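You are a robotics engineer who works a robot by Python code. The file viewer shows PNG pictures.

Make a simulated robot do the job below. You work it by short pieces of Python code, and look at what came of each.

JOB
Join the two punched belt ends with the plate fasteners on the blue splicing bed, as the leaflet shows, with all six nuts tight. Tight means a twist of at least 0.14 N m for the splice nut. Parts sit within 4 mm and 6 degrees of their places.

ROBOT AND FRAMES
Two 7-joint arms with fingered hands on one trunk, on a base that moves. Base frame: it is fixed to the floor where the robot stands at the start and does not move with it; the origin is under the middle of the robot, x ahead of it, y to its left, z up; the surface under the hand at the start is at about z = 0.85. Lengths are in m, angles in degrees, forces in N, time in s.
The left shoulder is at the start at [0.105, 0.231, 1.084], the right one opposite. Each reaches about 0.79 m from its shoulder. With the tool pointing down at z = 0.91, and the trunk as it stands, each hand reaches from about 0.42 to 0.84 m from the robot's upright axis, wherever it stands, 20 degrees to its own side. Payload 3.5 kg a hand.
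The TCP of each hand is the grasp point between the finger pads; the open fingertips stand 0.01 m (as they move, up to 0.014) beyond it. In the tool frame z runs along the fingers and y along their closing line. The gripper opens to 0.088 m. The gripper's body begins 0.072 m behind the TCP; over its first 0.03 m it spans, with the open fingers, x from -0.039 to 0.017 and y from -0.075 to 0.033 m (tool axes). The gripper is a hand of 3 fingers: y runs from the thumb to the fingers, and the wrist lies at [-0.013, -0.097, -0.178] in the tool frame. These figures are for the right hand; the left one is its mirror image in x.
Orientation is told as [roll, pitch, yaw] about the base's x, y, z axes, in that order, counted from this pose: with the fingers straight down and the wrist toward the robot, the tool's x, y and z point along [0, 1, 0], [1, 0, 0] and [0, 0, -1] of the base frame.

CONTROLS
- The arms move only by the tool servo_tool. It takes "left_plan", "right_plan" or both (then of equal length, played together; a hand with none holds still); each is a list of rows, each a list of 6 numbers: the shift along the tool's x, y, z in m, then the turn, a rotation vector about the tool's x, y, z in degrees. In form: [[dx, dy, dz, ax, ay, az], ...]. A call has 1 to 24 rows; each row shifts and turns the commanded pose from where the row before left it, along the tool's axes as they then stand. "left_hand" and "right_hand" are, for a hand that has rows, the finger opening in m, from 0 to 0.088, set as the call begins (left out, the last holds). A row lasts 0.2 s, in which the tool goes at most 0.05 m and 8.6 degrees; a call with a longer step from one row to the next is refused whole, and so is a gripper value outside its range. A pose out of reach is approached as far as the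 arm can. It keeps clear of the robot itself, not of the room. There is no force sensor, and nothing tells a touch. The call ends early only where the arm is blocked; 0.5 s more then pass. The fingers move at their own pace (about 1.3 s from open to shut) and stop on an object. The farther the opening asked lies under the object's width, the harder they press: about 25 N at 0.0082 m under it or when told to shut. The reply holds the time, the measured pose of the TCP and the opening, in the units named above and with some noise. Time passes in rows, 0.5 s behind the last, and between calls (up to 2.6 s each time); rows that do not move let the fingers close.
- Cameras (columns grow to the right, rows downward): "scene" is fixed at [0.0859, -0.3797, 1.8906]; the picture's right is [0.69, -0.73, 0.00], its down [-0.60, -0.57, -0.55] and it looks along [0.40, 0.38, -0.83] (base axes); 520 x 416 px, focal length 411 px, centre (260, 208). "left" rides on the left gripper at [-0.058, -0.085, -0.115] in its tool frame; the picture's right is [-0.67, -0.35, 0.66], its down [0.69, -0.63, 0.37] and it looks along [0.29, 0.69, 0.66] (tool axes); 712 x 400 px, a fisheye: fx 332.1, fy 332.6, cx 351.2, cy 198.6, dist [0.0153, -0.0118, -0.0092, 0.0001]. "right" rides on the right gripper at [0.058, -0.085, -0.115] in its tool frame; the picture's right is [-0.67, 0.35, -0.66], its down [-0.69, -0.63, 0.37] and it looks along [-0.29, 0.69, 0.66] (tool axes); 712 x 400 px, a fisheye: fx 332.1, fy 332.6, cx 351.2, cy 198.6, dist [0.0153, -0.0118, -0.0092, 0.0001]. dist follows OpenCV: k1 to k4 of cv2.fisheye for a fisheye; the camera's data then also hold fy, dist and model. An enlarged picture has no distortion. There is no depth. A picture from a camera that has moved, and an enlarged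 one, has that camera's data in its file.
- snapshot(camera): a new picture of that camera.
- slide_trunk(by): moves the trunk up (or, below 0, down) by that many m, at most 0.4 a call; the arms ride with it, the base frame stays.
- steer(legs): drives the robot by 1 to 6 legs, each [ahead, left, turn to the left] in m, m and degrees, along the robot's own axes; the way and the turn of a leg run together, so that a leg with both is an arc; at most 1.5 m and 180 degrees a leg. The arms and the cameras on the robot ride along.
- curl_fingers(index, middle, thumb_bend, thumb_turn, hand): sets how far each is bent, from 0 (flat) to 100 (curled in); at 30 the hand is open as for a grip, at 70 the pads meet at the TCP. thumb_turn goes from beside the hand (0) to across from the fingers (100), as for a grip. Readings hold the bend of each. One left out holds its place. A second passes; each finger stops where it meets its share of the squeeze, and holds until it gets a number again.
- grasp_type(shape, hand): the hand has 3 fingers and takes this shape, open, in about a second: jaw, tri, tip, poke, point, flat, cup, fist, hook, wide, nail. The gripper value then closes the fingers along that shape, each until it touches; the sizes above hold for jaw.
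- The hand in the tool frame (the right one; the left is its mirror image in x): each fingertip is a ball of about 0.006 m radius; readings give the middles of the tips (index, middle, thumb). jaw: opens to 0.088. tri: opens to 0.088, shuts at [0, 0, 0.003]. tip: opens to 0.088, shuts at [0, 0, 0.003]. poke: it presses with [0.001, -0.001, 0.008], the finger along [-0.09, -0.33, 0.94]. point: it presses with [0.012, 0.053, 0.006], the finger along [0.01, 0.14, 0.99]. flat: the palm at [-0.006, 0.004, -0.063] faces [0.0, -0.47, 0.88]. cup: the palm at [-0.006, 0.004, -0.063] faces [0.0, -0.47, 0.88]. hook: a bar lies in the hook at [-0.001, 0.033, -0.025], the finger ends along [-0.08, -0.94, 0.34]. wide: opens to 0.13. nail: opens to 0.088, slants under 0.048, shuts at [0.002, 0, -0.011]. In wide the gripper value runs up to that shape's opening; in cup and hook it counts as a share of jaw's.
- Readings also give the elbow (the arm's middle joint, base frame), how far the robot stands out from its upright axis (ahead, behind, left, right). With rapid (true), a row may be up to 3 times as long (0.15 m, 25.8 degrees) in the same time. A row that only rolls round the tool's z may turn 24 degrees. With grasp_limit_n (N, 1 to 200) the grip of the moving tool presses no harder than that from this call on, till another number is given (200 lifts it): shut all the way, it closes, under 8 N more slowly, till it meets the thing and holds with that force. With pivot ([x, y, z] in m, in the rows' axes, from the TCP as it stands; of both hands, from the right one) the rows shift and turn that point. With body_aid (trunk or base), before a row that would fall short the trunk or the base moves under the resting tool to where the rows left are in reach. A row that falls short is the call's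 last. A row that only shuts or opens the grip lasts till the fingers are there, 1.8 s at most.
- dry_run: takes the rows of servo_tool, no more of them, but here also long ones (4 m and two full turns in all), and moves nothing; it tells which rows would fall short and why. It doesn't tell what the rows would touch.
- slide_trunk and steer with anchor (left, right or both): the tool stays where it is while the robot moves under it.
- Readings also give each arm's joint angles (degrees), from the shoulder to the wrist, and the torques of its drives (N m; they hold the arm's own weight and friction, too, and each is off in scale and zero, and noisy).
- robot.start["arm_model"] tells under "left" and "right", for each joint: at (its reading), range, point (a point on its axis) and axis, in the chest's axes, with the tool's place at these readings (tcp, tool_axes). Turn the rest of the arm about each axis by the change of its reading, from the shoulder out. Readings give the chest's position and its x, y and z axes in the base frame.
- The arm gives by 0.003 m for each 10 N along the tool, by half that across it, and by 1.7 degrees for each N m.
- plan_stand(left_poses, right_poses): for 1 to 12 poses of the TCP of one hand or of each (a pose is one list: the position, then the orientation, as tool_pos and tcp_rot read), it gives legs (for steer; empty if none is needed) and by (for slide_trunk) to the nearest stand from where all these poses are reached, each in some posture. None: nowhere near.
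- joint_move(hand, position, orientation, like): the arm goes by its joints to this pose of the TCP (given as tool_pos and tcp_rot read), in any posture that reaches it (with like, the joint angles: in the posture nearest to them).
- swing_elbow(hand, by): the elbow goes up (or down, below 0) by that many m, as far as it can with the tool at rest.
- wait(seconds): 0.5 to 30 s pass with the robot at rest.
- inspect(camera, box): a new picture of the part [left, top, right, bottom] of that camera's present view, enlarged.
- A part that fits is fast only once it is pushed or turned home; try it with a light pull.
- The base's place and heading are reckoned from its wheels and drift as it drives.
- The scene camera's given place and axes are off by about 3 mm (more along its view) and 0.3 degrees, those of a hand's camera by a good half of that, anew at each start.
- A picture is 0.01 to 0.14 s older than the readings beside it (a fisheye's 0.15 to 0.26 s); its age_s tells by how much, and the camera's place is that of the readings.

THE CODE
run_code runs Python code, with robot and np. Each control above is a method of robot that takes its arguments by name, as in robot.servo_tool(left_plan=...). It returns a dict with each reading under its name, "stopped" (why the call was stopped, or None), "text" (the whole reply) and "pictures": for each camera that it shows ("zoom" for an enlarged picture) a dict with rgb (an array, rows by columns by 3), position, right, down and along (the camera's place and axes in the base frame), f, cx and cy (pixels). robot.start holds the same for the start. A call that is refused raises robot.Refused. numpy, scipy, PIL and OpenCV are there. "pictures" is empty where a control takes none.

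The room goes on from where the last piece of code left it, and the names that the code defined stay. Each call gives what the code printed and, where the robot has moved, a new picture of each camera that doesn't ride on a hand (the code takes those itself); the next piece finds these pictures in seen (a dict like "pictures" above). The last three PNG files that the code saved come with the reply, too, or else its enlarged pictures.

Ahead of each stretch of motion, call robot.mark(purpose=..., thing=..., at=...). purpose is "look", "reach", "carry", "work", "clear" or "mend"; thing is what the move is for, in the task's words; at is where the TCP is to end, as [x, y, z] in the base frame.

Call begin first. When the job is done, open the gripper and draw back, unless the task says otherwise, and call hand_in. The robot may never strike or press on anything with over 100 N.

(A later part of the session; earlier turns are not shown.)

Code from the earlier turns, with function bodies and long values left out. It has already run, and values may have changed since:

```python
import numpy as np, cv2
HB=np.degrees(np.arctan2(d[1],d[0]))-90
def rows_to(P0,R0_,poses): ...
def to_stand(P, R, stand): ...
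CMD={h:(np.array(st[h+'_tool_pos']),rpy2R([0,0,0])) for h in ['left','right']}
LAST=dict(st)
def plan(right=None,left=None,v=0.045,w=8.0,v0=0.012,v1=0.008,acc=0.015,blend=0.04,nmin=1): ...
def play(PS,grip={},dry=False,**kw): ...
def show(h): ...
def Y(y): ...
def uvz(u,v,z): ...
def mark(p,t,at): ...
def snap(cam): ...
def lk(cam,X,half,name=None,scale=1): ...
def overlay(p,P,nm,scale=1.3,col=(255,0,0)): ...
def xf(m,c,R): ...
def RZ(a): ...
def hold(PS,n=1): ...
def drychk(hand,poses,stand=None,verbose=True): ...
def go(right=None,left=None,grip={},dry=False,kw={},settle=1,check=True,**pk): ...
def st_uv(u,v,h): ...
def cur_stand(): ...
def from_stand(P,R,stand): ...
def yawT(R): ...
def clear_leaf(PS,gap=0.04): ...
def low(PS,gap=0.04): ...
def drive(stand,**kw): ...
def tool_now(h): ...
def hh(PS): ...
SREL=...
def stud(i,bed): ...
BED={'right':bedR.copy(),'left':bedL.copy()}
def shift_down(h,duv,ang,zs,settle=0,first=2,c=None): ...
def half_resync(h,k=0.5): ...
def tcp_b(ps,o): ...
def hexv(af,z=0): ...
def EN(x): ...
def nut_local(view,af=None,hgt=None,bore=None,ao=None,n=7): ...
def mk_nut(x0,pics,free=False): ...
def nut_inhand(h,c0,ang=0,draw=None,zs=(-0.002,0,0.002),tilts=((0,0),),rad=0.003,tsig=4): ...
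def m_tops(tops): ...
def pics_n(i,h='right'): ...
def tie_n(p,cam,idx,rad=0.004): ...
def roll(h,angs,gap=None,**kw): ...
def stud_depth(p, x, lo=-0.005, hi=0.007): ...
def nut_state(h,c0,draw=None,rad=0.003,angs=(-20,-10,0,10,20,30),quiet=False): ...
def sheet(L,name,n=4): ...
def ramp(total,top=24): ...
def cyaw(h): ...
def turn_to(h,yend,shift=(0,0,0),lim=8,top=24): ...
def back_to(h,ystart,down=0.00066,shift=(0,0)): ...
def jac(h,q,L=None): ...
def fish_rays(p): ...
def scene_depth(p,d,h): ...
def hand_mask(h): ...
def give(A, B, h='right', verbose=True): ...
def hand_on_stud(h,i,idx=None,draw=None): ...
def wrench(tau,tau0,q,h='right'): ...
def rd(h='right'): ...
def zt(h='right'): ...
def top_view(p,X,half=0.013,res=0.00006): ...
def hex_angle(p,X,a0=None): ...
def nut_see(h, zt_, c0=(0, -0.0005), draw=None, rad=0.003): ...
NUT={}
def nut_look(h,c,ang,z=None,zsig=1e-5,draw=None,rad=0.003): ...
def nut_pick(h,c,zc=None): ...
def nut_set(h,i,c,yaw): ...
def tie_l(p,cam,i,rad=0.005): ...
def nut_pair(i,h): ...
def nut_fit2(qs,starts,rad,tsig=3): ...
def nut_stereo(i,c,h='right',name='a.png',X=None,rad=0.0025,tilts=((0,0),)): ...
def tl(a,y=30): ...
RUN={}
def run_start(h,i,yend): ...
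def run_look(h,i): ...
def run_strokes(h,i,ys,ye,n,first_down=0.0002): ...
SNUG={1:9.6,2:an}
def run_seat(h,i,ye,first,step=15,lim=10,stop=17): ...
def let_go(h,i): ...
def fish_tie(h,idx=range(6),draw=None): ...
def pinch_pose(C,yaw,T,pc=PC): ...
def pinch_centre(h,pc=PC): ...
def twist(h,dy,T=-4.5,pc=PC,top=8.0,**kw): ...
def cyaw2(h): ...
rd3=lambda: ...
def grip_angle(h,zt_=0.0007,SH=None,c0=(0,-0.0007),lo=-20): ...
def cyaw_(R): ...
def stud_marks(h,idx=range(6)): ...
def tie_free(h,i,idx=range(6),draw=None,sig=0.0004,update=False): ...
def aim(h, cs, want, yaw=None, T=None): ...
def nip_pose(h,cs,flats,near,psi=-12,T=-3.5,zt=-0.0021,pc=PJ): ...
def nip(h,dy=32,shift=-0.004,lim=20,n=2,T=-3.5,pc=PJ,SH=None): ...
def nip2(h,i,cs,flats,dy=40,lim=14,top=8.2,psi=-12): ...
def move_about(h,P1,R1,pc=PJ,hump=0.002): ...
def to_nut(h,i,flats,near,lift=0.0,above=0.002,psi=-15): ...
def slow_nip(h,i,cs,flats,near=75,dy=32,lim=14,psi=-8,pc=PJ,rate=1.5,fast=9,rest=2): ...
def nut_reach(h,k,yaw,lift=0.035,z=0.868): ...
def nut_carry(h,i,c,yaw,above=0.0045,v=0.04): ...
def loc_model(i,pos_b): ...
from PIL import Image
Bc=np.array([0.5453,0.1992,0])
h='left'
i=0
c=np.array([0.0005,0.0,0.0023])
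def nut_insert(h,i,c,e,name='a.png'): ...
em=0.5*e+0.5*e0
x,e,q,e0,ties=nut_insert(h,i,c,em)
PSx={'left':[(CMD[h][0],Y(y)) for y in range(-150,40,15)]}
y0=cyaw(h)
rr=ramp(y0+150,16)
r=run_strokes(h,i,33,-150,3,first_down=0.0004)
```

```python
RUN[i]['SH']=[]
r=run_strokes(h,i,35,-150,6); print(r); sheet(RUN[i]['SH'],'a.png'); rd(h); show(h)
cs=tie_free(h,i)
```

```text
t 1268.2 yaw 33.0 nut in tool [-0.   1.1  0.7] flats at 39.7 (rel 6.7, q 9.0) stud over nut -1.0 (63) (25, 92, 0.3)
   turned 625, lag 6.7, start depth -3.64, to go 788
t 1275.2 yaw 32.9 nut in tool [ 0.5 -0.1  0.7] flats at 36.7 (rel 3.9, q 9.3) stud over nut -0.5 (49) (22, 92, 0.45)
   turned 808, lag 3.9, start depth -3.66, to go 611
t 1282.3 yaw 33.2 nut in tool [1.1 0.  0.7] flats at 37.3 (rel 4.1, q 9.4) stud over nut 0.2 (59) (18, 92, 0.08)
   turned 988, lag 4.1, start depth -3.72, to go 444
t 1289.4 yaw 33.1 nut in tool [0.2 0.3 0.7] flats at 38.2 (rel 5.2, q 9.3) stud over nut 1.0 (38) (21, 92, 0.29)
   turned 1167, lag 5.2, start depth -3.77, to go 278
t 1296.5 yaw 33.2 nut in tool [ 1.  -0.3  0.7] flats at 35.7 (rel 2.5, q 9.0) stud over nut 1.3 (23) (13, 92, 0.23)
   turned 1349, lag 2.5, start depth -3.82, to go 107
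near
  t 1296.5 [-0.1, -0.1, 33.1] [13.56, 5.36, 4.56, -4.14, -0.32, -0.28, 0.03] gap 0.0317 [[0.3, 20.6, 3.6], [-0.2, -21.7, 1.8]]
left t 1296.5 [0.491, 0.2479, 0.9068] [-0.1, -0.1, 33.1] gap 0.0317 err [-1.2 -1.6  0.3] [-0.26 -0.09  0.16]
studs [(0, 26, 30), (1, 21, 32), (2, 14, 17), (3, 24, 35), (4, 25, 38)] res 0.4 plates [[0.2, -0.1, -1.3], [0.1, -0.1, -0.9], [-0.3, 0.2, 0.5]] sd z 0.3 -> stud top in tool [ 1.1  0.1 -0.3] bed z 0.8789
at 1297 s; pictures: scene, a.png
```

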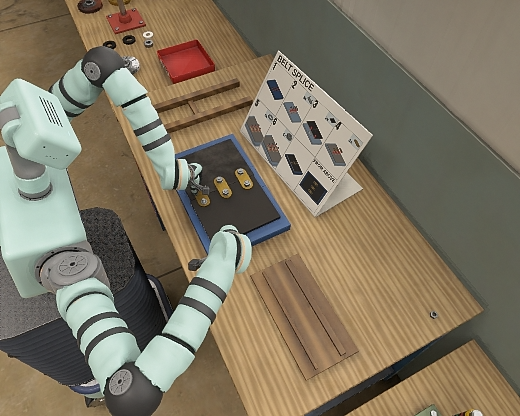

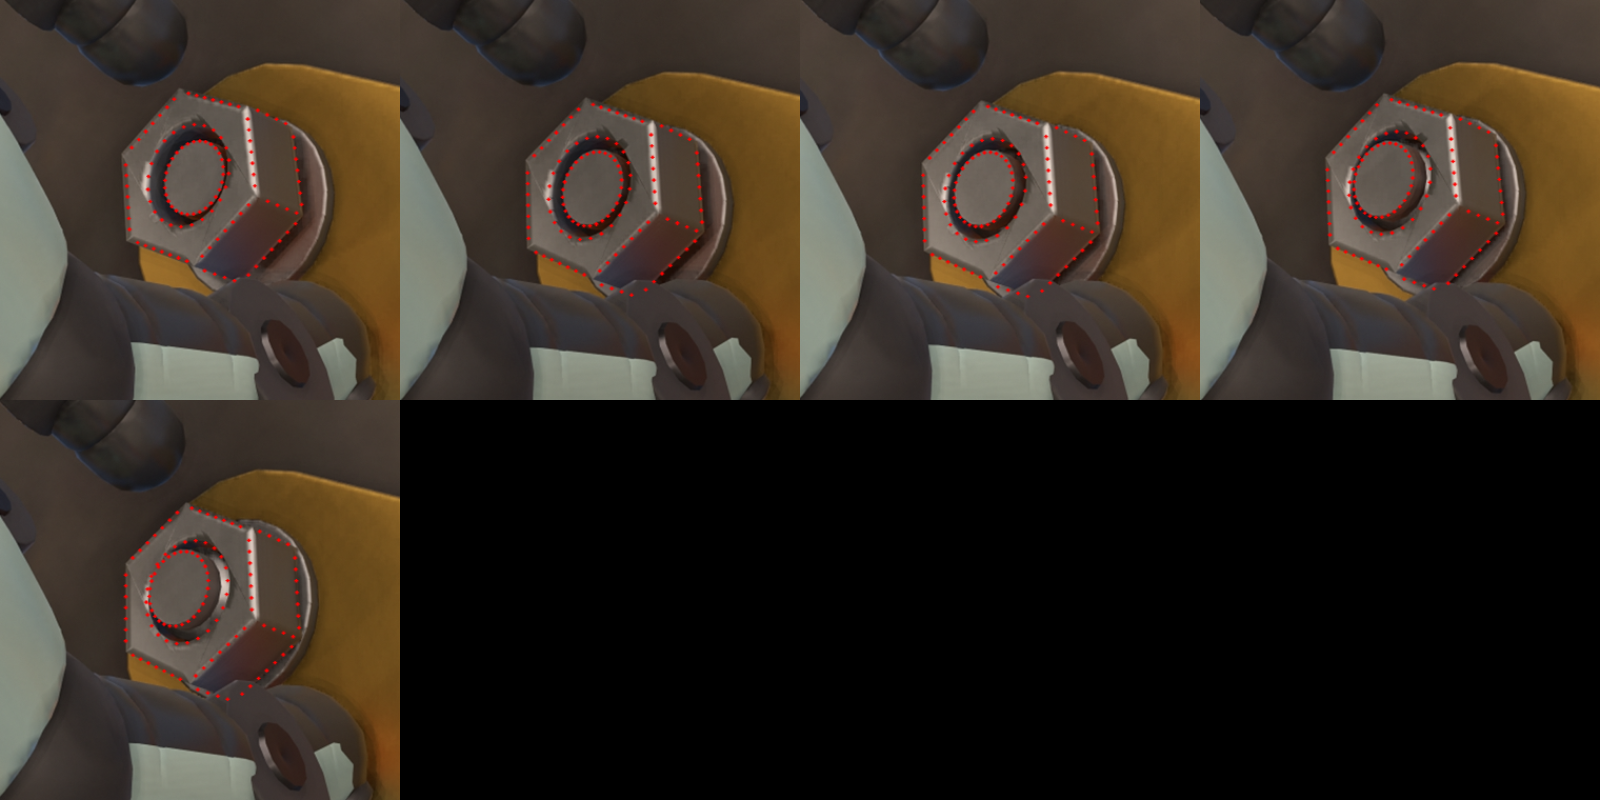

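```python
mark('work','splice nut',CMD[h][0]-[0,0,0.0007])
S=RUN[i]; y0=cyaw(h); SH=[]
rows=[[0.0005,0.0002,0.0007,0,0,0]]+[8,16,20,20,16,10,7,5,4,4,3,3,3,3,0,0]
roll(h,rows,gap=0.0,grasp_limit_n=10); rd(h); print(y0-cyaw(h))
a=grip_angle(h,0.0007,SH); sheet(SH,'a.png'); print(a)
```

```text
t 1302.0 [0.1, 0.0, -88.8] [12.04, 1.67, 5.36, -2.27, -0.15, -0.08, 0.01] gap 0.0051 [[-1.3, 8.3, 4.3], [-1.0, -9.8, 2.3]]
121.99999999999999
   yaw -89.0 flats 33.6 rel 2.6 (q 7.6)
2.5906669040159613
at 1302 s; pictures: scene, a.png
```

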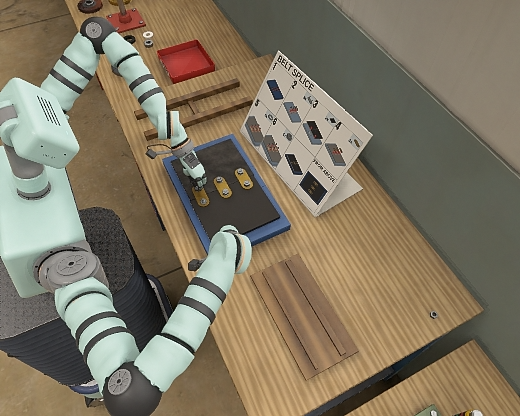

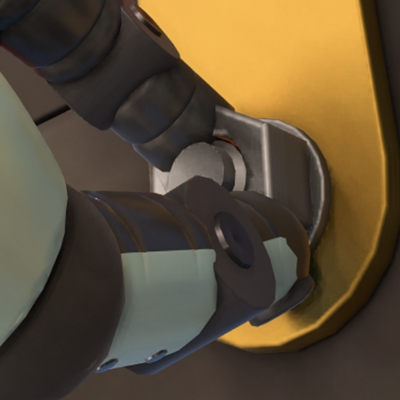

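```python
SH=[]
roll(h,[0,0,0],gap=0.028); rd(h); show(h)
cs=tie_free(h,i); c_,a,dz,an=nut_see(h,cs[2]+0.0021,c0=cs[:2],draw=SH); sheet(SH,'a.png')
```

```text
t 1303.7 [0.0, -0.1, -88.9] [13.01, 2.15, 6.16, -2.24, -0.09, 0.06, 0.01] gap 0.0275 [[0.0, 21.7, 4.1], [0.0, -20.8, 2.8]]
left t 1303.7 [0.4921, 0.2463, 0.9069] [0.0, -0.1, -88.9] gap 0.0275 err [ 2.9 -2.2  1.4] [0.09 0.07 0.11]
Traceback (most recent call last):
  File "code309", line 4, in <module>
    cs=tie_free(h,i); c_,a,dz,an=nut_see(h,cs[2]+0.0021,c0=cs[:2],draw=SH); sheet(SH,'a.png')
  File "code267", line 25, in tie_free
    print('studs',[(o['k'],o['q'][0],round(o['s'])) for o in M],'res',abs(s.fun[:-15]).max().round(1),'plates',(y[6:].reshape(3,3)*[1000,1000,1]).round(1).tolist(),'sd z %.1f'%(np.sqrt(cov[2,2])*3),'-> stud top in tool',(c*1000).round(1),'bed z',round(BED[h][2]+y[2],4))
                                                                      ~~~~~~~~~~~~~~~~~~~~^^
ValueError: zero-size array to reduction operation maximum which has no identity
at 1304 s; pictures: scene, 3149_zoom.png
```

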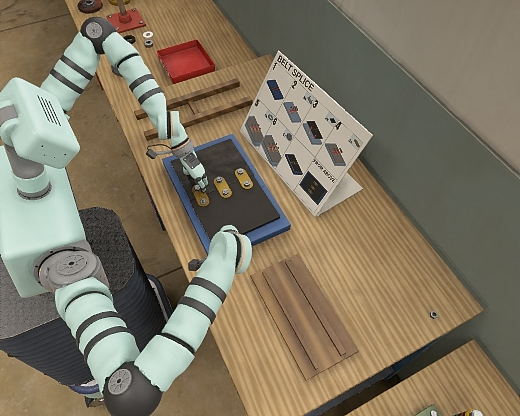

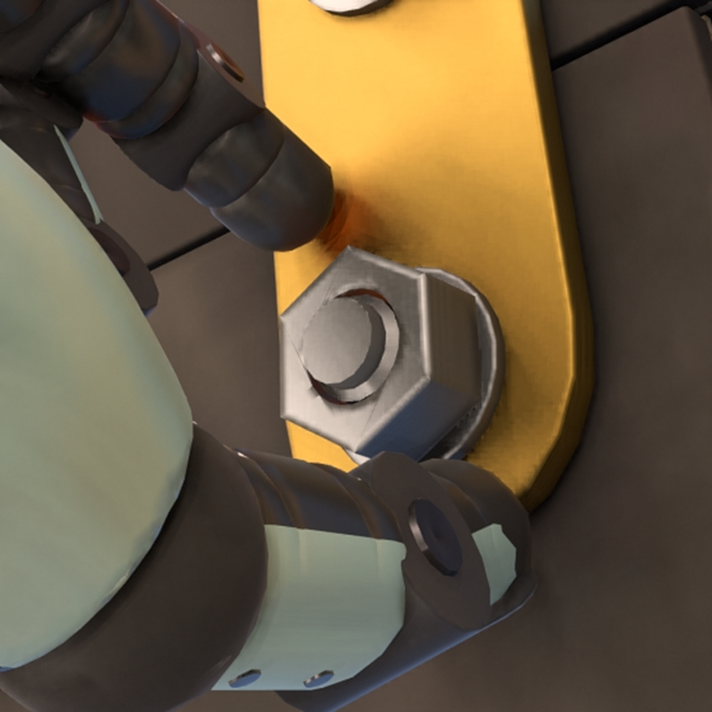

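```python
SH=[]; c_,a,dz,an=nut_see(h,0.0017,draw=SH); sheet(SH,'a.png')
```

```text
t 1303.7 yaw -88.9 nut in tool [-1.1  0.3  1.7] flats at 34.0 (rel 2.9, q 8.9) stud over nut 2.2 (39) (29, 92, 0.35)
at 1304 s; pictures: a.png
```

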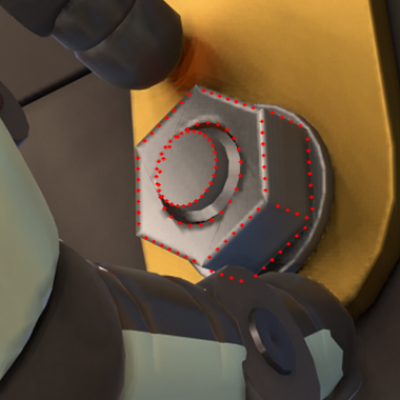

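```python
mark('work','splice nut',CMD[h][0]-[0,0,0.0013]); SH=[]
roll(h,[[-0.0008,0.0004,0.0013,0,0,-2]])
roll(h,[0]+[4]*3+[3]*7+[2.5]*4+[0,0],gap=0.0,grasp_limit_n=10); rd(h); show(h)
a=grip_angle(h,0.0007,SH); sheet(SH,'a.png'); print(a)
```

```text
t 1308.4 [0.3, 0.1, -129.8] [11.9, 2.74, 3.27, -0.19, -0.49, -1.14, -0.01] gap 0.0083 [[-1.4, 6.3, 3.0], [-3.2, -11.6, 1.5]]
left t 1308.4 [0.4899, 0.2455, 0.9064] [0.3, 0.1, -129.8] gap 0.0083 err [ 2.5 -5.4  3. ] [ 0.01 -0.4   0.18]
   yaw -129.8 flats 17.7 rel 27.5 (q 6.6)
27.49589914158662
at 1308 s; pictures: scene, a.png
```

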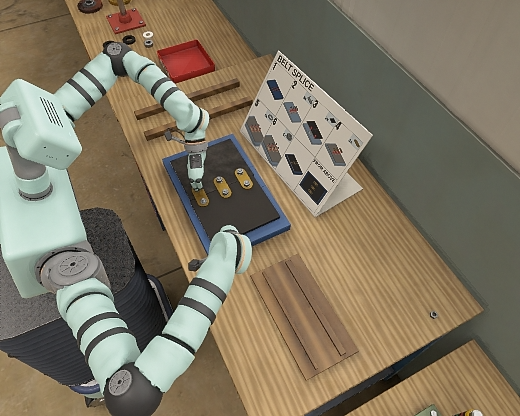

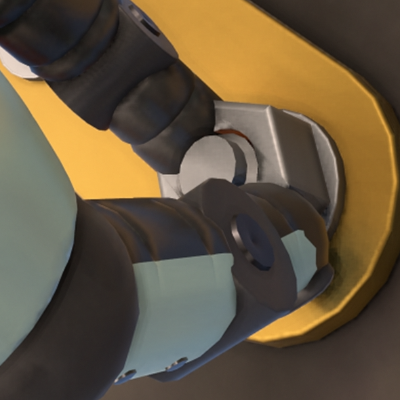

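```python
SH=[]; B=snap(h); tau=LAST[h+'_joint torques']; qj=LAST[h+'_joint angles']
mark('clear','splice nut',CMD[h][0]+[0,0,0.035])
roll(h,[[0,0,-0.001,0,0,0],0,0],gap=0.029); rd(h); show(h); w=wrench(tau,LAST[h+'_joint torques'],qj,h)
try: y=give(snap(h),B,h)
except Exception as ex: print(ex)
c_,a,dz,an=nut_see(h,0.001,draw=SH,rad=0.005); sheet(SH,'a.png')
```

```text
t 1309.5 [0.2, 0.1, -129.9] [14.06, 2.61, 7.63, -1.78, -0.02, 0.15, 0.0] gap 0.0323 [[-0.3, 21.8, 1.9], [-1.0, -20.8, 1.5]]
left t 1309.5 [0.4886, 0.2469, 0.9045] [0.2, 0.1, -129.9] gap 0.0323 err [ 2.4 -3.7 -0.1] [ 0.05 -0.23  0.1 ]
from the joints: force [-4.7 -3.8  6.8] moment [ 0.06  0.11 -0.01]
give: shift mm [ 0.6   0.52 -1.32] turn deg [-0.047  0.144 -0.097] -> twist 0.06 N m (sd 0.002 deg)
t 1309.5 yaw -129.9 nut in tool [-1.8  1.4  1. ] flats at 3.3 (rel 13.2, q 7.9) stud over nut 2.4 (83) (36, 92, 0.47)
at 1309 s; pictures: scene, a.png
```

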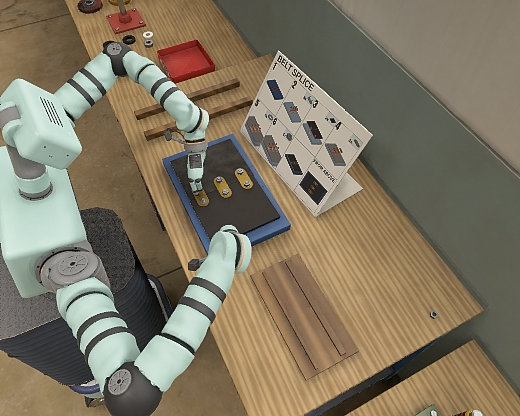

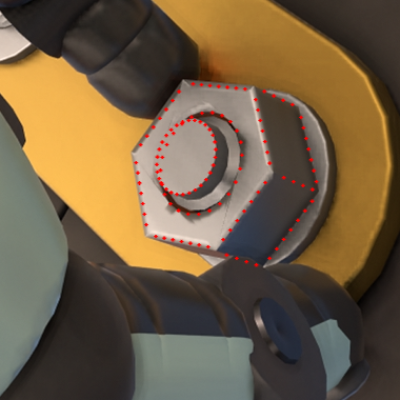

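```python
SNUG[0]=an
N5=NUT[5]
for yw in (4.5,-55.5,64.5):
    r=robot.plan_stand(right_poses=[[N5[0],N5[1],0.858,0,0,yw],[N5[0],N5[1],0.93,0,0,yw]]); print(yw,{k:v for k,v in r.items() if k in('legs','by')}, r['text'][:200])
print(cur_stand(), HB, uvz(1,0,0), uvz(0,0,0))
for uv in [(-0.01,0.2),(-0.01,0.15),(-0.01,0.1),(-0.01,0.05),(-0.04,0.1),(-0.04,0.05),(-0.07,0.05),(-0.07,0.0)]:
  for hd in (0,):
    st=st_uv(uv[0],uv[1],hd)
    print(uv,hd,[drychk('right',[(np.r_[N5[:2],z],Y(yw)) for z in (0.94,0.858)],stand=st)[:110] for yw in (4.5,-55.5)])
```

```text
4.5 {'legs': [[0.225, -0.3, 0.0]], 'by': 0.0} legs: [[0.225, -0.3, 0.0]]
by: 0.0
-55.5 {'legs': [[0.225, -0.15, 0.0]], 'by': 0.0} legs: [[0.225, -0.15, 0.0]]
by: 0.0
64.5 {'legs': [[0.225, -0.375, 0.0], [0.0, 0.0, 30.0]], 'by': 0.0} legs: [[0.225, -0.375, 0.0], [0.0, 0.0, 30.0]]
by: 0.0
(0.0652, 0.3875, -20.6) -19.976412173167503 [ 0.9398 -0.3416  0.    ] [0. 0. 0.]
(-0.01, 0.2) 0 ['right hand would fall short: row 1, 2 (row 1: the arm is stretched; short by 0.296 m and 10.0 degrees; no clea', 'right hand would fall short: row 1, 2 (row 1: the arm is stretched; short by 0.236 m and 33.0 degrees; no clea']
(-0.01, 0.15) 0 ['right hand would fall short: row 1, 2 (row 1: the arm is stretched; short by 0.26 m and 9.0 degrees; no clear ', 'right hand would fall short: row 1, 2 (row 1: the arm is stretched; short by 0.198 m and 29.0 degrees; no clea']
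(-0.01, 0.1) 0 ['right hand would fall short: row 1, 2 (row 1: the arm is stretched; short by 0.225 m and 9.0 degrees; no clear', 'right hand would fall short: row 1, 2 (row 1: the arm is stretched; short by 0.163 m and 26.0 degrees; no clea']
(-0.01, 0.05) 0 ['right hand would fall short: row 1, 2 (row 1: the arm is stretched; short by 0.193 m and 8.0 degrees; no clear', 'right hand would fall short: row 1, 2 (row 1: the arm is stretched; short by 0.132 m and 22.0 degrees; no clea']
(-0.04, 0.1) 0 ['right hand would fall short: row 1, 2 (row 1: the arm is stretched; short by 0.251 m and 9.0 degrees; no clear', 'right hand would fall short: row 1, 2 (row 1: the arm is stretched; short by 0.191 m and 29.0 degrees; no clea']
(-0.04, 0.05) 0 ['right hand would fall short: row 1, 2 (row 1: the arm is stretched; short by 0.219 m and 8.0 degrees; no clear', 'right hand would fall short: row 1, 2 (row 1: the arm is stretched; short by 0.16 m and 25.0 degrees; no clear']
(-0.07, 0.05) 0 ['right hand would fall short: row 1, 2 (row 1: the arm is stretched; short by 0.247 m and 9.0 degrees; no clear', 'right hand would fall short: row 1, 2 (row 1: the arm is stretched; short by 0.189 m and 28.0 degrees; no clea']
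(-0.07, 0.0) 0 ['right hand would fall short: row 1, 2 (row 1: the arm is stretched; short by 0.218 m and 8.0 degrees; no clear', 'right hand would fall short: row 1, 2 (row 1: the arm is stretched; short by 0.162 m and 25.0 degrees; no clea']
at 1309 s; pictures: scene
```

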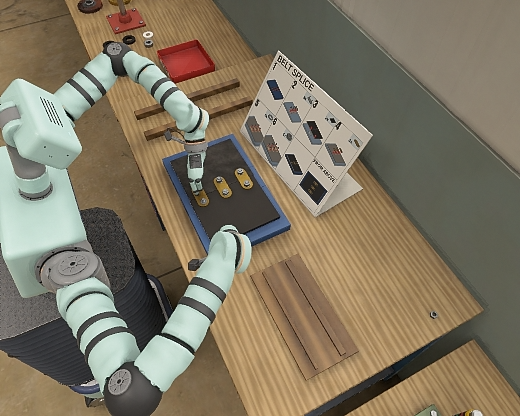

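```python
def dchk(hand,poses,stand):
    ps=[from_stand(*to_stand(P,R,stand),cur_stand()) for P,R in poses]
    return robot.dry_run(**{hand+'_plan':rows_to(*CMD[hand],ps)})['text'].split('\n')[0]
for uv in [(-0.01,0.2),(-0.01,0.15),(-0.01,0.1),(-0.01,0.05),(-0.01,0.0),(-0.04,0.1),(-0.04,0.05),(-0.04,0.0),(-0.07,0.0)]:
    st=st_uv(uv[0],uv[1],0)
    print(uv); 
    for yw in (4.5,-55.5): print('    ',yw,dchk('right',[(np.r_[N5[:2],z],Y(yw)) for z in (0.94,0.858)],st)[:230])
```

```text
(-0.01, 0.2)
     4.5 right hand would fall short: row 1, 2 (row 1: the arm is stretched; short by 0.061 m and 6.0 degrees; the last pose is in reach with the trunk moved by -0.15 m; with body_aid the robot looks for a place from which the rows are in 
     -55.5 right hand would fall short: row 1, 2 (row 1: the arm is stretched; short by 0.017 m and 5.0 degrees; the last pose is in reach with the trunk moved by -0.05 m; with body_aid the robot looks for a place from which the rows are in 
(-0.01, 0.15)
     4.5 right hand would fall short: row 1, 2 (row 1: the arm is stretched; short by 0.041 m and 4.0 degrees; the last pose is in reach with the trunk moved by -0.1 m; with body_aid the robot looks for a place from which the rows are in r
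     -55.5 right hand would fall short: row 1, 2 (row 1: the arm is stretched; short by 0.008 m and 2.0 degrees; the last pose is in reach with the trunk moved by -0.15 m; with body_aid the robot looks for a place from which the rows are in 
(-0.01, 0.1)
     4.5 right hand would fall short: row 1, 2 (row 1: the arm is stretched; short by 0.026 m and 3.0 degrees; the last pose is in reach with the trunk moved by -0.05 m; with body_aid the robot looks for a place from which the rows are in 
     -55.5 right hand would fall short: row 1, 2 (row 1: the arm is stretched; short by 0.004 m and 1.0 degrees; the last pose is in reach with the trunk moved by -0.1 m; with body_aid the robot looks for a place from which the rows are in r
(-0.01, 0.05)
     4.5 right hand would fall short: row 1, 2 (row 1: the arm is stretched; short by 0.015 m and 2.0 degrees; the last pose is in reach with the trunk moved by -0.15 m; with body_aid the robot looks for a place from which the rows are in 
     -55.5 right hand would fall short: row 1, 2 (row 1: the arm is stretched; short by 0.004 m and 1.0 degrees; the last pose is in reach with the trunk moved by -0.1 m; with body_aid the robot looks for a place from which the rows are in r
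(-0.01, 0.0)
     4.5 right hand would fall short: row 1, 2 (row 1: the arm is stretched; short by 0.009 m and 1.0 degrees; the last pose is in reach with the trunk moved by -0.15 m; with body_aid the robot looks for a place from which the rows are in 
     -55.5 right hand would fall short: row 1, 2 (row 1: the arm is stretched; short by 0.005 m and 1.0 degrees; the last pose is in reach with the trunk moved by -0.1 m; with body_aid the robot looks for a place from which the rows are in r
(-0.04, 0.1)
     4.5 right hand would fall short: row 1, 2 (row 1: the arm is stretched; short by 0.06 m and 6.0 degrees; the last pose is in reach with the trunk moved by -0.15 m; with body_aid the robot looks for a place from which the rows are in r
     -55.5 right hand would fall short: row 1, 2 (row 1: the arm is stretched; short by 0.03 m and 8.0 degrees; the last pose is in reach with the trunk moved by -0.1 m; with body_aid the robot looks for a place from which the rows are in re
(-0.04, 0.05)
     4.5 right hand would fall short: row 1, 2 (row 1: the arm is stretched; short by 0.05 m and 5.0 degrees; the last pose is in reach with the trunk moved by -0.1 m; with body_aid the robot looks for a place from which the rows are in re
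     -55.5 right hand would fall short: row 1, 2 (row 1: the arm is stretched; short by 0.028 m and 7.0 degrees; the last pose is in reach with the trunk moved by -0.1 m; with body_aid the robot looks for a place from which the rows are in r
(-0.04, 0.0)
     4.5 right hand would fall short: row 1, 2 (row 1: the arm is stretched; short by 0.044 m and 4.0 degrees; the last pose is in reach with the trunk moved by -0.1 m; with body_aid the robot looks for a place from which the rows are in r
     -55.5 right hand would fall short: row 1, 2 (row 1: the arm is stretched; short by 0.03 m and 8.0 degrees; the last pose is in reach with the trunk moved by -0.1 m; with body_aid the robot looks for a place from which the rows are in re
(-0.07, 0.0)
     4.5 right hand would fall short: row 1, 2 (row 1: the arm is stretched; short by 0.079 m and 8.0 degrees; no clear posture reaches the last pose from here; it does with the base 0.1 m ahead and 0.0 to the left and the trunk moved by -
     -55.5 right hand would fall short: row 1, 2 (row 1: the arm is stretched; short by 0.057 m and 13.0 degrees; the last pose is in reach with the trunk moved by -0.15 m; with body_aid the robot looks for a place from which the rows are in
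at 1309 s; pictures: scene
```

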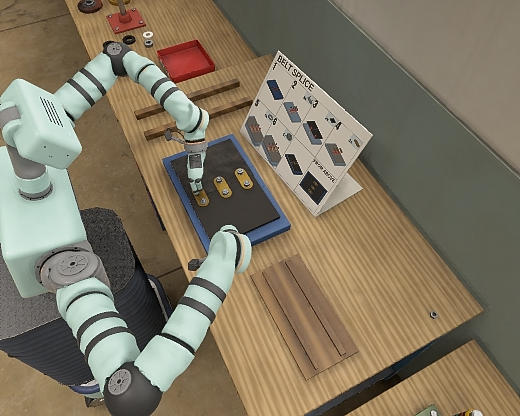

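```python
for uvh in [(-0.005,0.08,0),(-0.01,0.15,10),(-0.01,0.1,10),(-0.01,0.05,10),(-0.02,0.1,15),(-0.02,0.05,15),(-0.02,0.05,10)]:
    st=st_uv(*uvh)
    print(uvh); 
    for yw in (4.5,-55.5): print('    ',yw,dchk('right',[(np.r_[N5[:2],z],Y(yw)) for z in (0.92,0.856)],st)[:130])
p=lk('scene',N5[:3],0.06); Image.fromarray(p['rgb']).save('a.png')
```

```text
(-0.005, 0.08, 0)
     4.5 right hand would fall short: row 1, 2 (row 1: the arm is stretched; short by 0.014 m and 1.0 degrees; the last pose is in reach wi
     -55.5 every row is in reach
(-0.01, 0.15, 10)
     4.5 right hand would fall short: row 1, 2 (row 1: the arm is stretched; short by 0.004 m and 1.0 degrees; the last pose is in reach wi
     -55.5 every row is in reach
(-0.01, 0.1, 10)
     4.5 every row is in reach
     -55.5 every row is in reach
(-0.01, 0.05, 10)
     4.5 every row is in reach
     -55.5 every row is in reach
(-0.02, 0.1, 15)
     4.5 every row is in reach
     -55.5 every row is in reach
(-0.02, 0.05, 15)
     4.5 every row is in reach
     -55.5 every row is in reach
(-0.02, 0.05, 10)
     4.5 every row is in reach
     -55.5 every row is in reach
at 1309 s; pictures: scene, a.png
```

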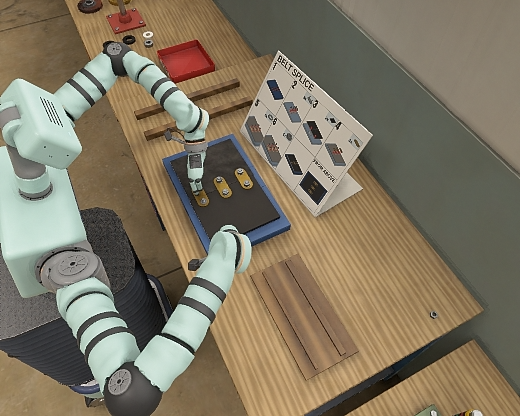

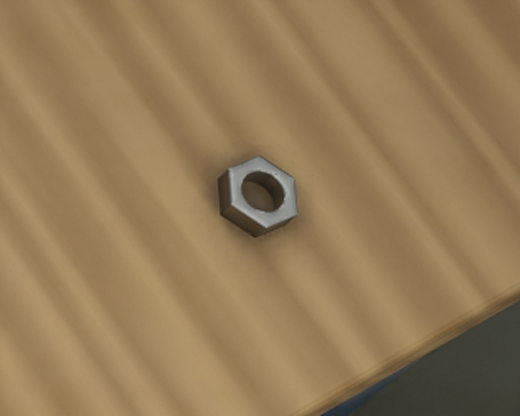

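```python
HOME=cur_stand(); st=st_uv(-0.012,0.10,10)
half_resync('left'); half_resync('right')
Pa,Ra=from_stand(*to_stand(np.r_[N5[:2],0.93]-RZ(-20)@[0.012,0,0],Y(-55.5),st),cur_stand())
PLw=Bc+RZ(-20)@np.array([-0.085,0.255,1.0]); PL,RL=CMD['left']
PS=hold(plan([(Pa,Ra)],[(PL+[0,0,0.035],RL),(PLw,Y(-85))],v=0.04,v0=0.008,v1=0.006,acc=0.012,blend=0.025),1)
print(len(PS['left']),hh(PS),low(PS),clear_leaf(PS),Pa)
r=play(PS,dry=True); assert 'short' not in r['text']
mark('reach','splice nut',np.r_[N5[:2],0.86])
play(PS); show('left'); show('right')
drive(st)
h='right'; x5,c5=nut_look(h,N5[:3],4.5,0.8575,draw='a.png',rad=0.012)
```

```text
17 0.201913160202326 {'right': 0.92, 'left': 0.902} {'right': 0.175, 'left': 0.224} [ 0.5706 -0.2779  0.93  ]
17 rows: ['every row is in reach']
left t 1313.3 [0.5505, 0.4708, 0.999] [-0.1, -0.4, -85.1] gap 0.0313 err [-1.2  1.7 -1.7] [-0.32  0.13  0.01]
right t 1313.3 [0.5741, -0.2783, 0.9297] [-0.1, 0.1, -66.0] gap 0.0259 err [ 3.9 -3.   0.6] [-0.   -0.09  0.19]
stand (0.0229, 0.1085, -9.4) wanted [ 0.0229  0.0981 -9.9764]
left t 1315.8 [0.485, 0.2826, 0.9983] [0.1, -0.4, -74.3] gap 0.0313 err [ 1.6  0.5 -2.6] [-0.1   0.02 -0.36]
right t 1315.8 [0.651, -0.4491, 0.9297] [0.1, 0.1, -55.1] gap 0.0259 err [ 4.  -3.4 -1.1] [ 0.13 -0.06 -0.14]
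fit inliers/total/med (23, 92, 0.21)
nut [ 0.6575 -0.4581  0.8575  4.7657] in tool [-0.4 10.4 71.4] yaw -55.1
at 1316 s; pictures: scene, a.png
```

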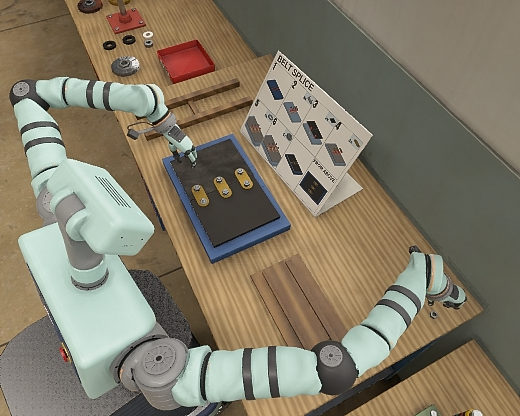

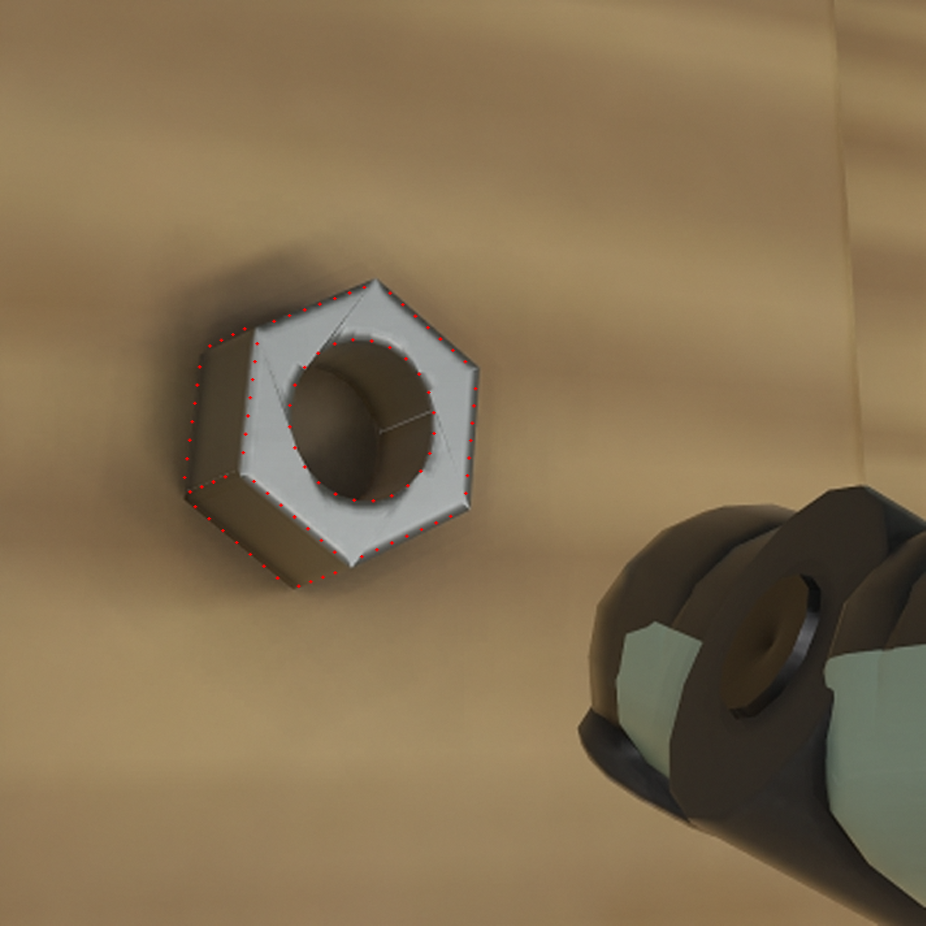

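```python
P0,R0=CMD[h]; P,R=tool_now(h); R1=RZ(x5[3]-60-yawT(R)[0])@R0
Pg=P0+(np.r_[x5[:2],0.8695]-P)
mark('reach','splice nut',Pg-[0,0,0.01])
go(right=[(np.r_[Pg[:2],Pg[2]+0.025],R1),(Pg,R1)],v=0.025,v0=0.01,v1=0.005,acc=0.01,blend=0.015,settle=2,grip={h:0.029})
x,c=nut_look(h,x5[:3],x5[3],0.8575,draw='a.png',rad=0.005); print(LAST['right_joint angles'])
```

```text
right t 1317.6 [0.6555, -0.4569, 0.8719] [0.1, 0.0, -55.1] gap 0.0259 err [ 2.7 -3.5  0.1] [ 0.09 -0.08  0.07]
fit inliers/total/med (38, 92, 0.26)
nut [ 0.6564 -0.4588  0.8575  4.9284] in tool [-0.2  0.5 13.2] yaw -55.0
[93.4, 60.2, -86.5, 49.1, 89.7, -71.4, 84.5]
at 1318 s; pictures: scene, a.png
```

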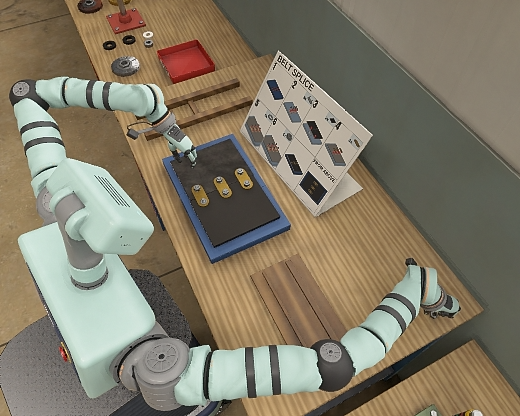

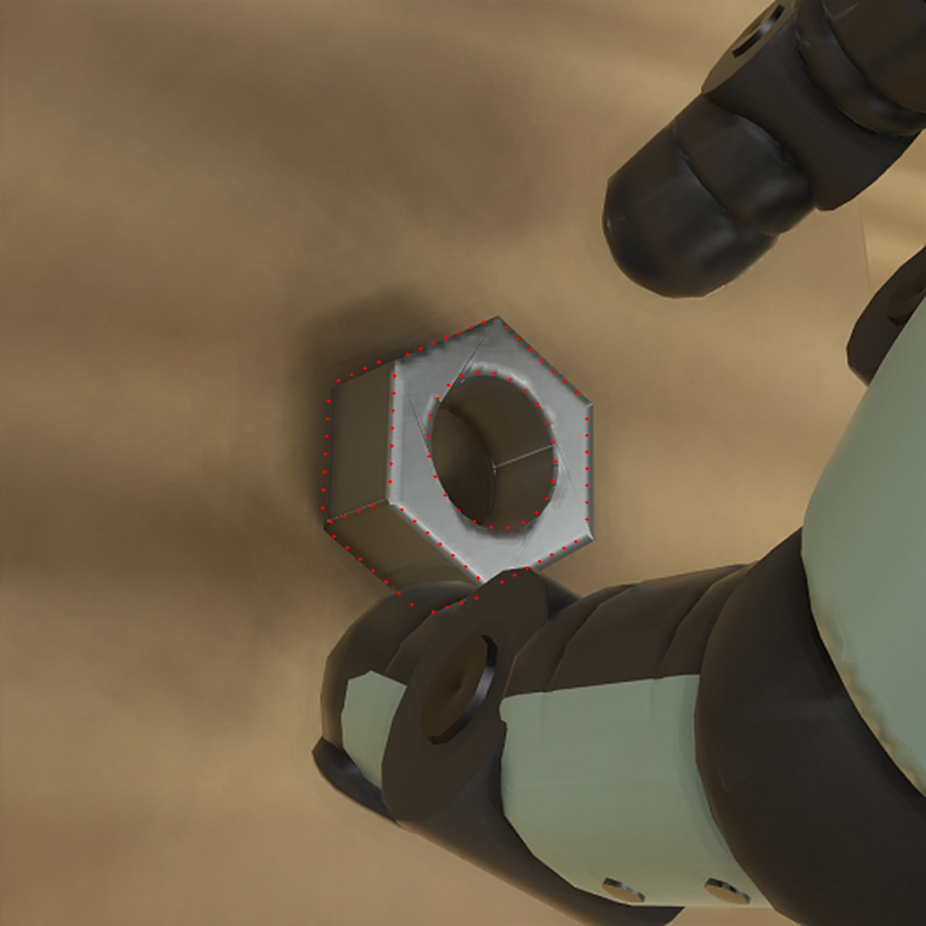

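```python
c=nut_pick(h,c,zc=0.0138); print(c*1000)
```

```text
right t 1318.5 [0.6552, -0.4579, 0.8606] [0.1, 0.0, -55.1] gap 0.026 err [ 3.1 -3.2  2.5] [-0.02 -0.13  0.04]
right t 1319.2 [0.6555, -0.4585, 0.8607] [0.0, -0.1, -55.0] gap 0.0086 err [ 3.5 -3.4  3.1] [-0.08 -0.19  0.03]
[61.0, 93.0, 66.0, 100.0] [[0.0005, 0.0141, 0.0037], [-0.0071, -0.0029, -0.0385], [-0.0006, -0.0142, 0.003]]
right t 1320.1 [0.6576, -0.4587, 0.8691] [0.0, 0.0, -55.0] gap 0.009 err [ 3.2 -3.   0.2] [-0.04 -0.15  0.08]
nut in tool [ 1.  -0.1  3.4] ang 1.3 axis lean (deg, tool x,y) [0.3 0.7] (34, 92, 0.11)
[ 1.2611 -0.5675  2.805 ]
at 1320 s; pictures: scene, c.png
```

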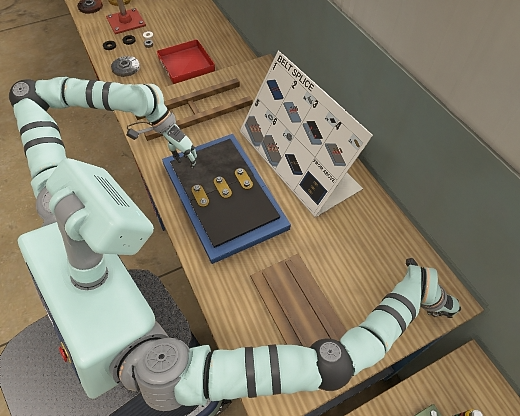

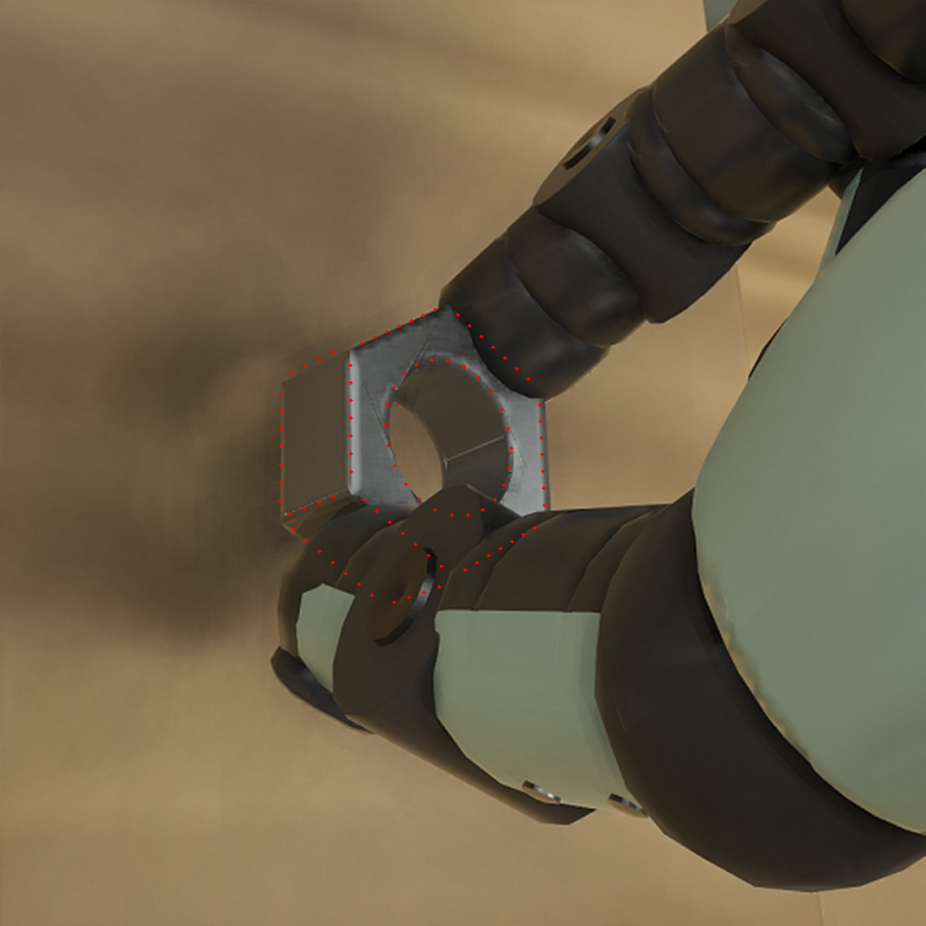

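```python
i=3; half_resync(h); P0,R0=CMD[h]
S3=stud(3,BED['right']); Pa,Ra=from_stand(*to_stand(S3+[0,0,0.05],Y(15),HOME),cur_stand())
PS=hold(plan([(P0+[0,0,0.06],R0),(Pa,Ra)],None,v=0.04,v0=0.01,v1=0.006,acc=0.011,blend=0.04),1)
PS2=dict(PS); PS2['left']=[CMD['left']]*len(PS['right']); print(len(PS['right']),hh(PS2),low(PS),clear_leaf(PS),Pa)
r=play(PS,dry=True); assert 'short' not in r['text']
mark('carry','splice nut',S3+[0,0,0.015])
play(PS); show(h)
drive(HOME); rd(h)
p=lk(h,BED[h][:3]+[0,0,0.02],0.12); Image.fromarray(p['rgb']).save('a.png')
```

```text
17 0.20302067666081267 {'right': 0.876} {'right': 0.173} [0.4569 0.0035 0.958 ]
17 rows: ['every row is in reach']
right t 1324.3 [0.4576, 0.0053, 0.9566] [0.3, 0.1, 26.0] gap 0.0088 err [0.2 1.  1.5] [ 0.31  0.1  -0.21]
stand (0.0675, 0.3851, -20.3) wanted [  0.0652   0.3875 -20.6   ]
left t 1326.4 [0.5518, 0.4707, 0.9988] [0.1, -0.3, -85.0] gap 0.0313 err [-2.5  2.8 -1.2] [-0.05  0.03 -0.35]
right t 1326.4 [0.4704, 0.2008, 0.9571] [0.2, 0.0, 15.2] gap 0.0088 err [-3.9  1.8 -0.6] [ 0.38  0.13 -0.04]
  t 1326.4 [0.2, 0.0, 15.2] [11.43, 2.9, 4.94, -1.31, -0.18, 0.02, 0.04] gap 0.0088 [[-0.3, 12.4, 3.7], [0.1, -12.0, 2.1]]
at 1326 s; pictures: scene, a.png
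```

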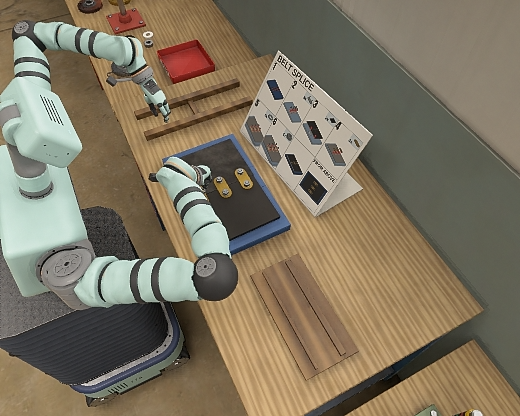

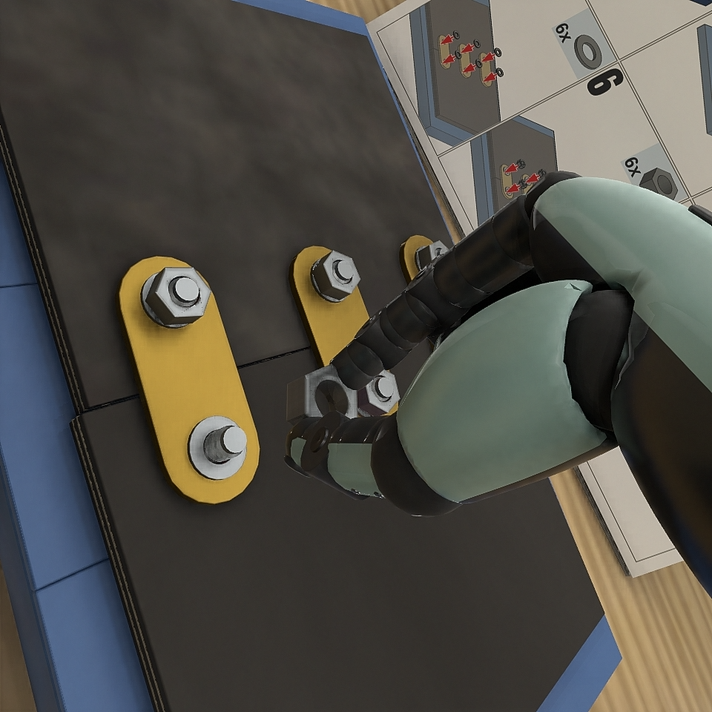

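```python
print(BED)
for cam in ('right','left'):
    p=lk(cam,BED[cam][:3]+RZ(-20)@(SREL[3]*[1,0.3,0.8]),0.06); t=tie_l(p,cam,3,rad=0.012); print(cam,t[0].round(4),t[1])
    overlay(p,xf(t[2],t[0][:3],RZ(t[0][3]))[0],cam+'_t.png')
    globals()['T_'+cam]=t
```

```text
{'right': array([  0.5453,   0.1992,   0.88  , -20.    ]), 'left': array([  0.5468,   0.2003,   0.8809, -20.    ])}
right [  0.5417   0.2035   0.8801 -19.0334] (81, 128, 0.31)
left [  0.544    0.2014   0.8793 -19.0991] (63, 128, 0.14)
at 1326 s; pictures: right_t.png, left_t.png
```

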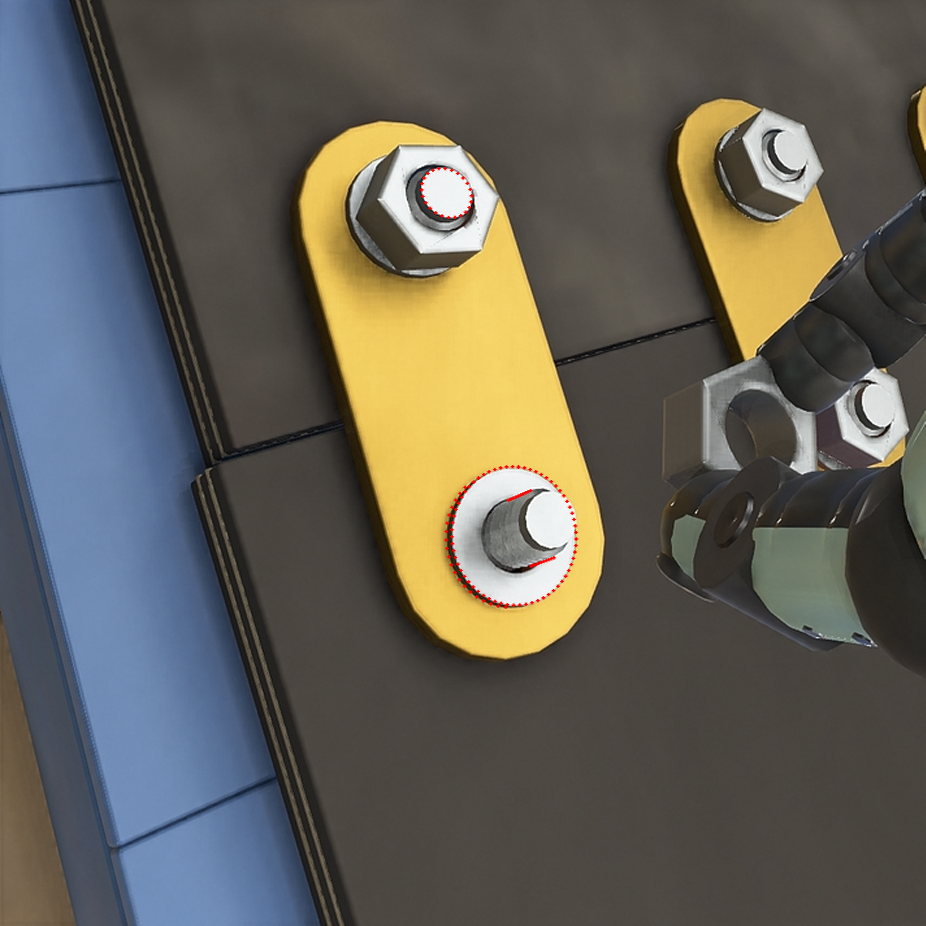

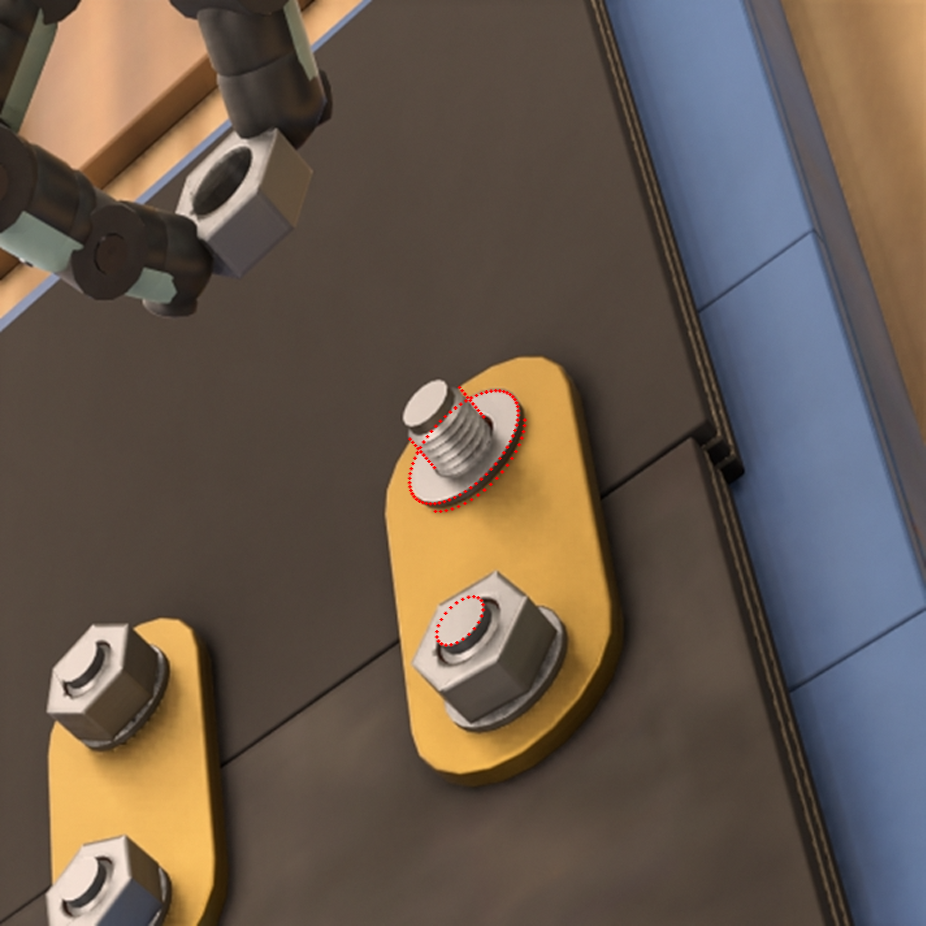

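```python
for cam in ('right','left'):
    t=globals()['T_'+cam][0]; S=t[:3]+RZ(t[3])@SREL[3]; BED[cam][:2]=(S-RZ(-20.2)@SREL[3])[:2]
    M,P,R=stud_marks(cam)
    for o in M:
        d=RZ(20.2)@(o['X']-BED[cam][:3])-SREL[o['k']]; print(cam,o['k'],(d*1000).round(1),o['q'],round(o['s']))
print(BED)
```

```text
right 0 [-0.9  0.   0. ] (26, 32, 0.52) 48
right 3 [0.1 0.1 0. ] (23, 32, 0.43) 41
left 0 [-1.7  2.1 -0. ] (16, 32, 0.11) 20
left 1 [-0.7  1.9 -0. ] (14, 32, 0.07) 27
left 2 [-1.6  2.3 -0. ] (16, 32, 0.05) 23
left 3 [-0.8  2.9  0. ] (31, 32, 0.1) 42
left 4 [-1.4  2.7 -0. ] (14, 32, 0.12) 29
left 5 [-2.5  3.2 -0. ] (16, 32, 0.13) 31
{'right': array([  0.5417,   0.2019,   0.88  , -20.    ]), 'left': array([  0.544 ,   0.2   ,   0.8809, -20.    ])}
at 1326 s; pictures: 3286_zoom.png, 3288_zoom.png, 3290_zoom.png
```

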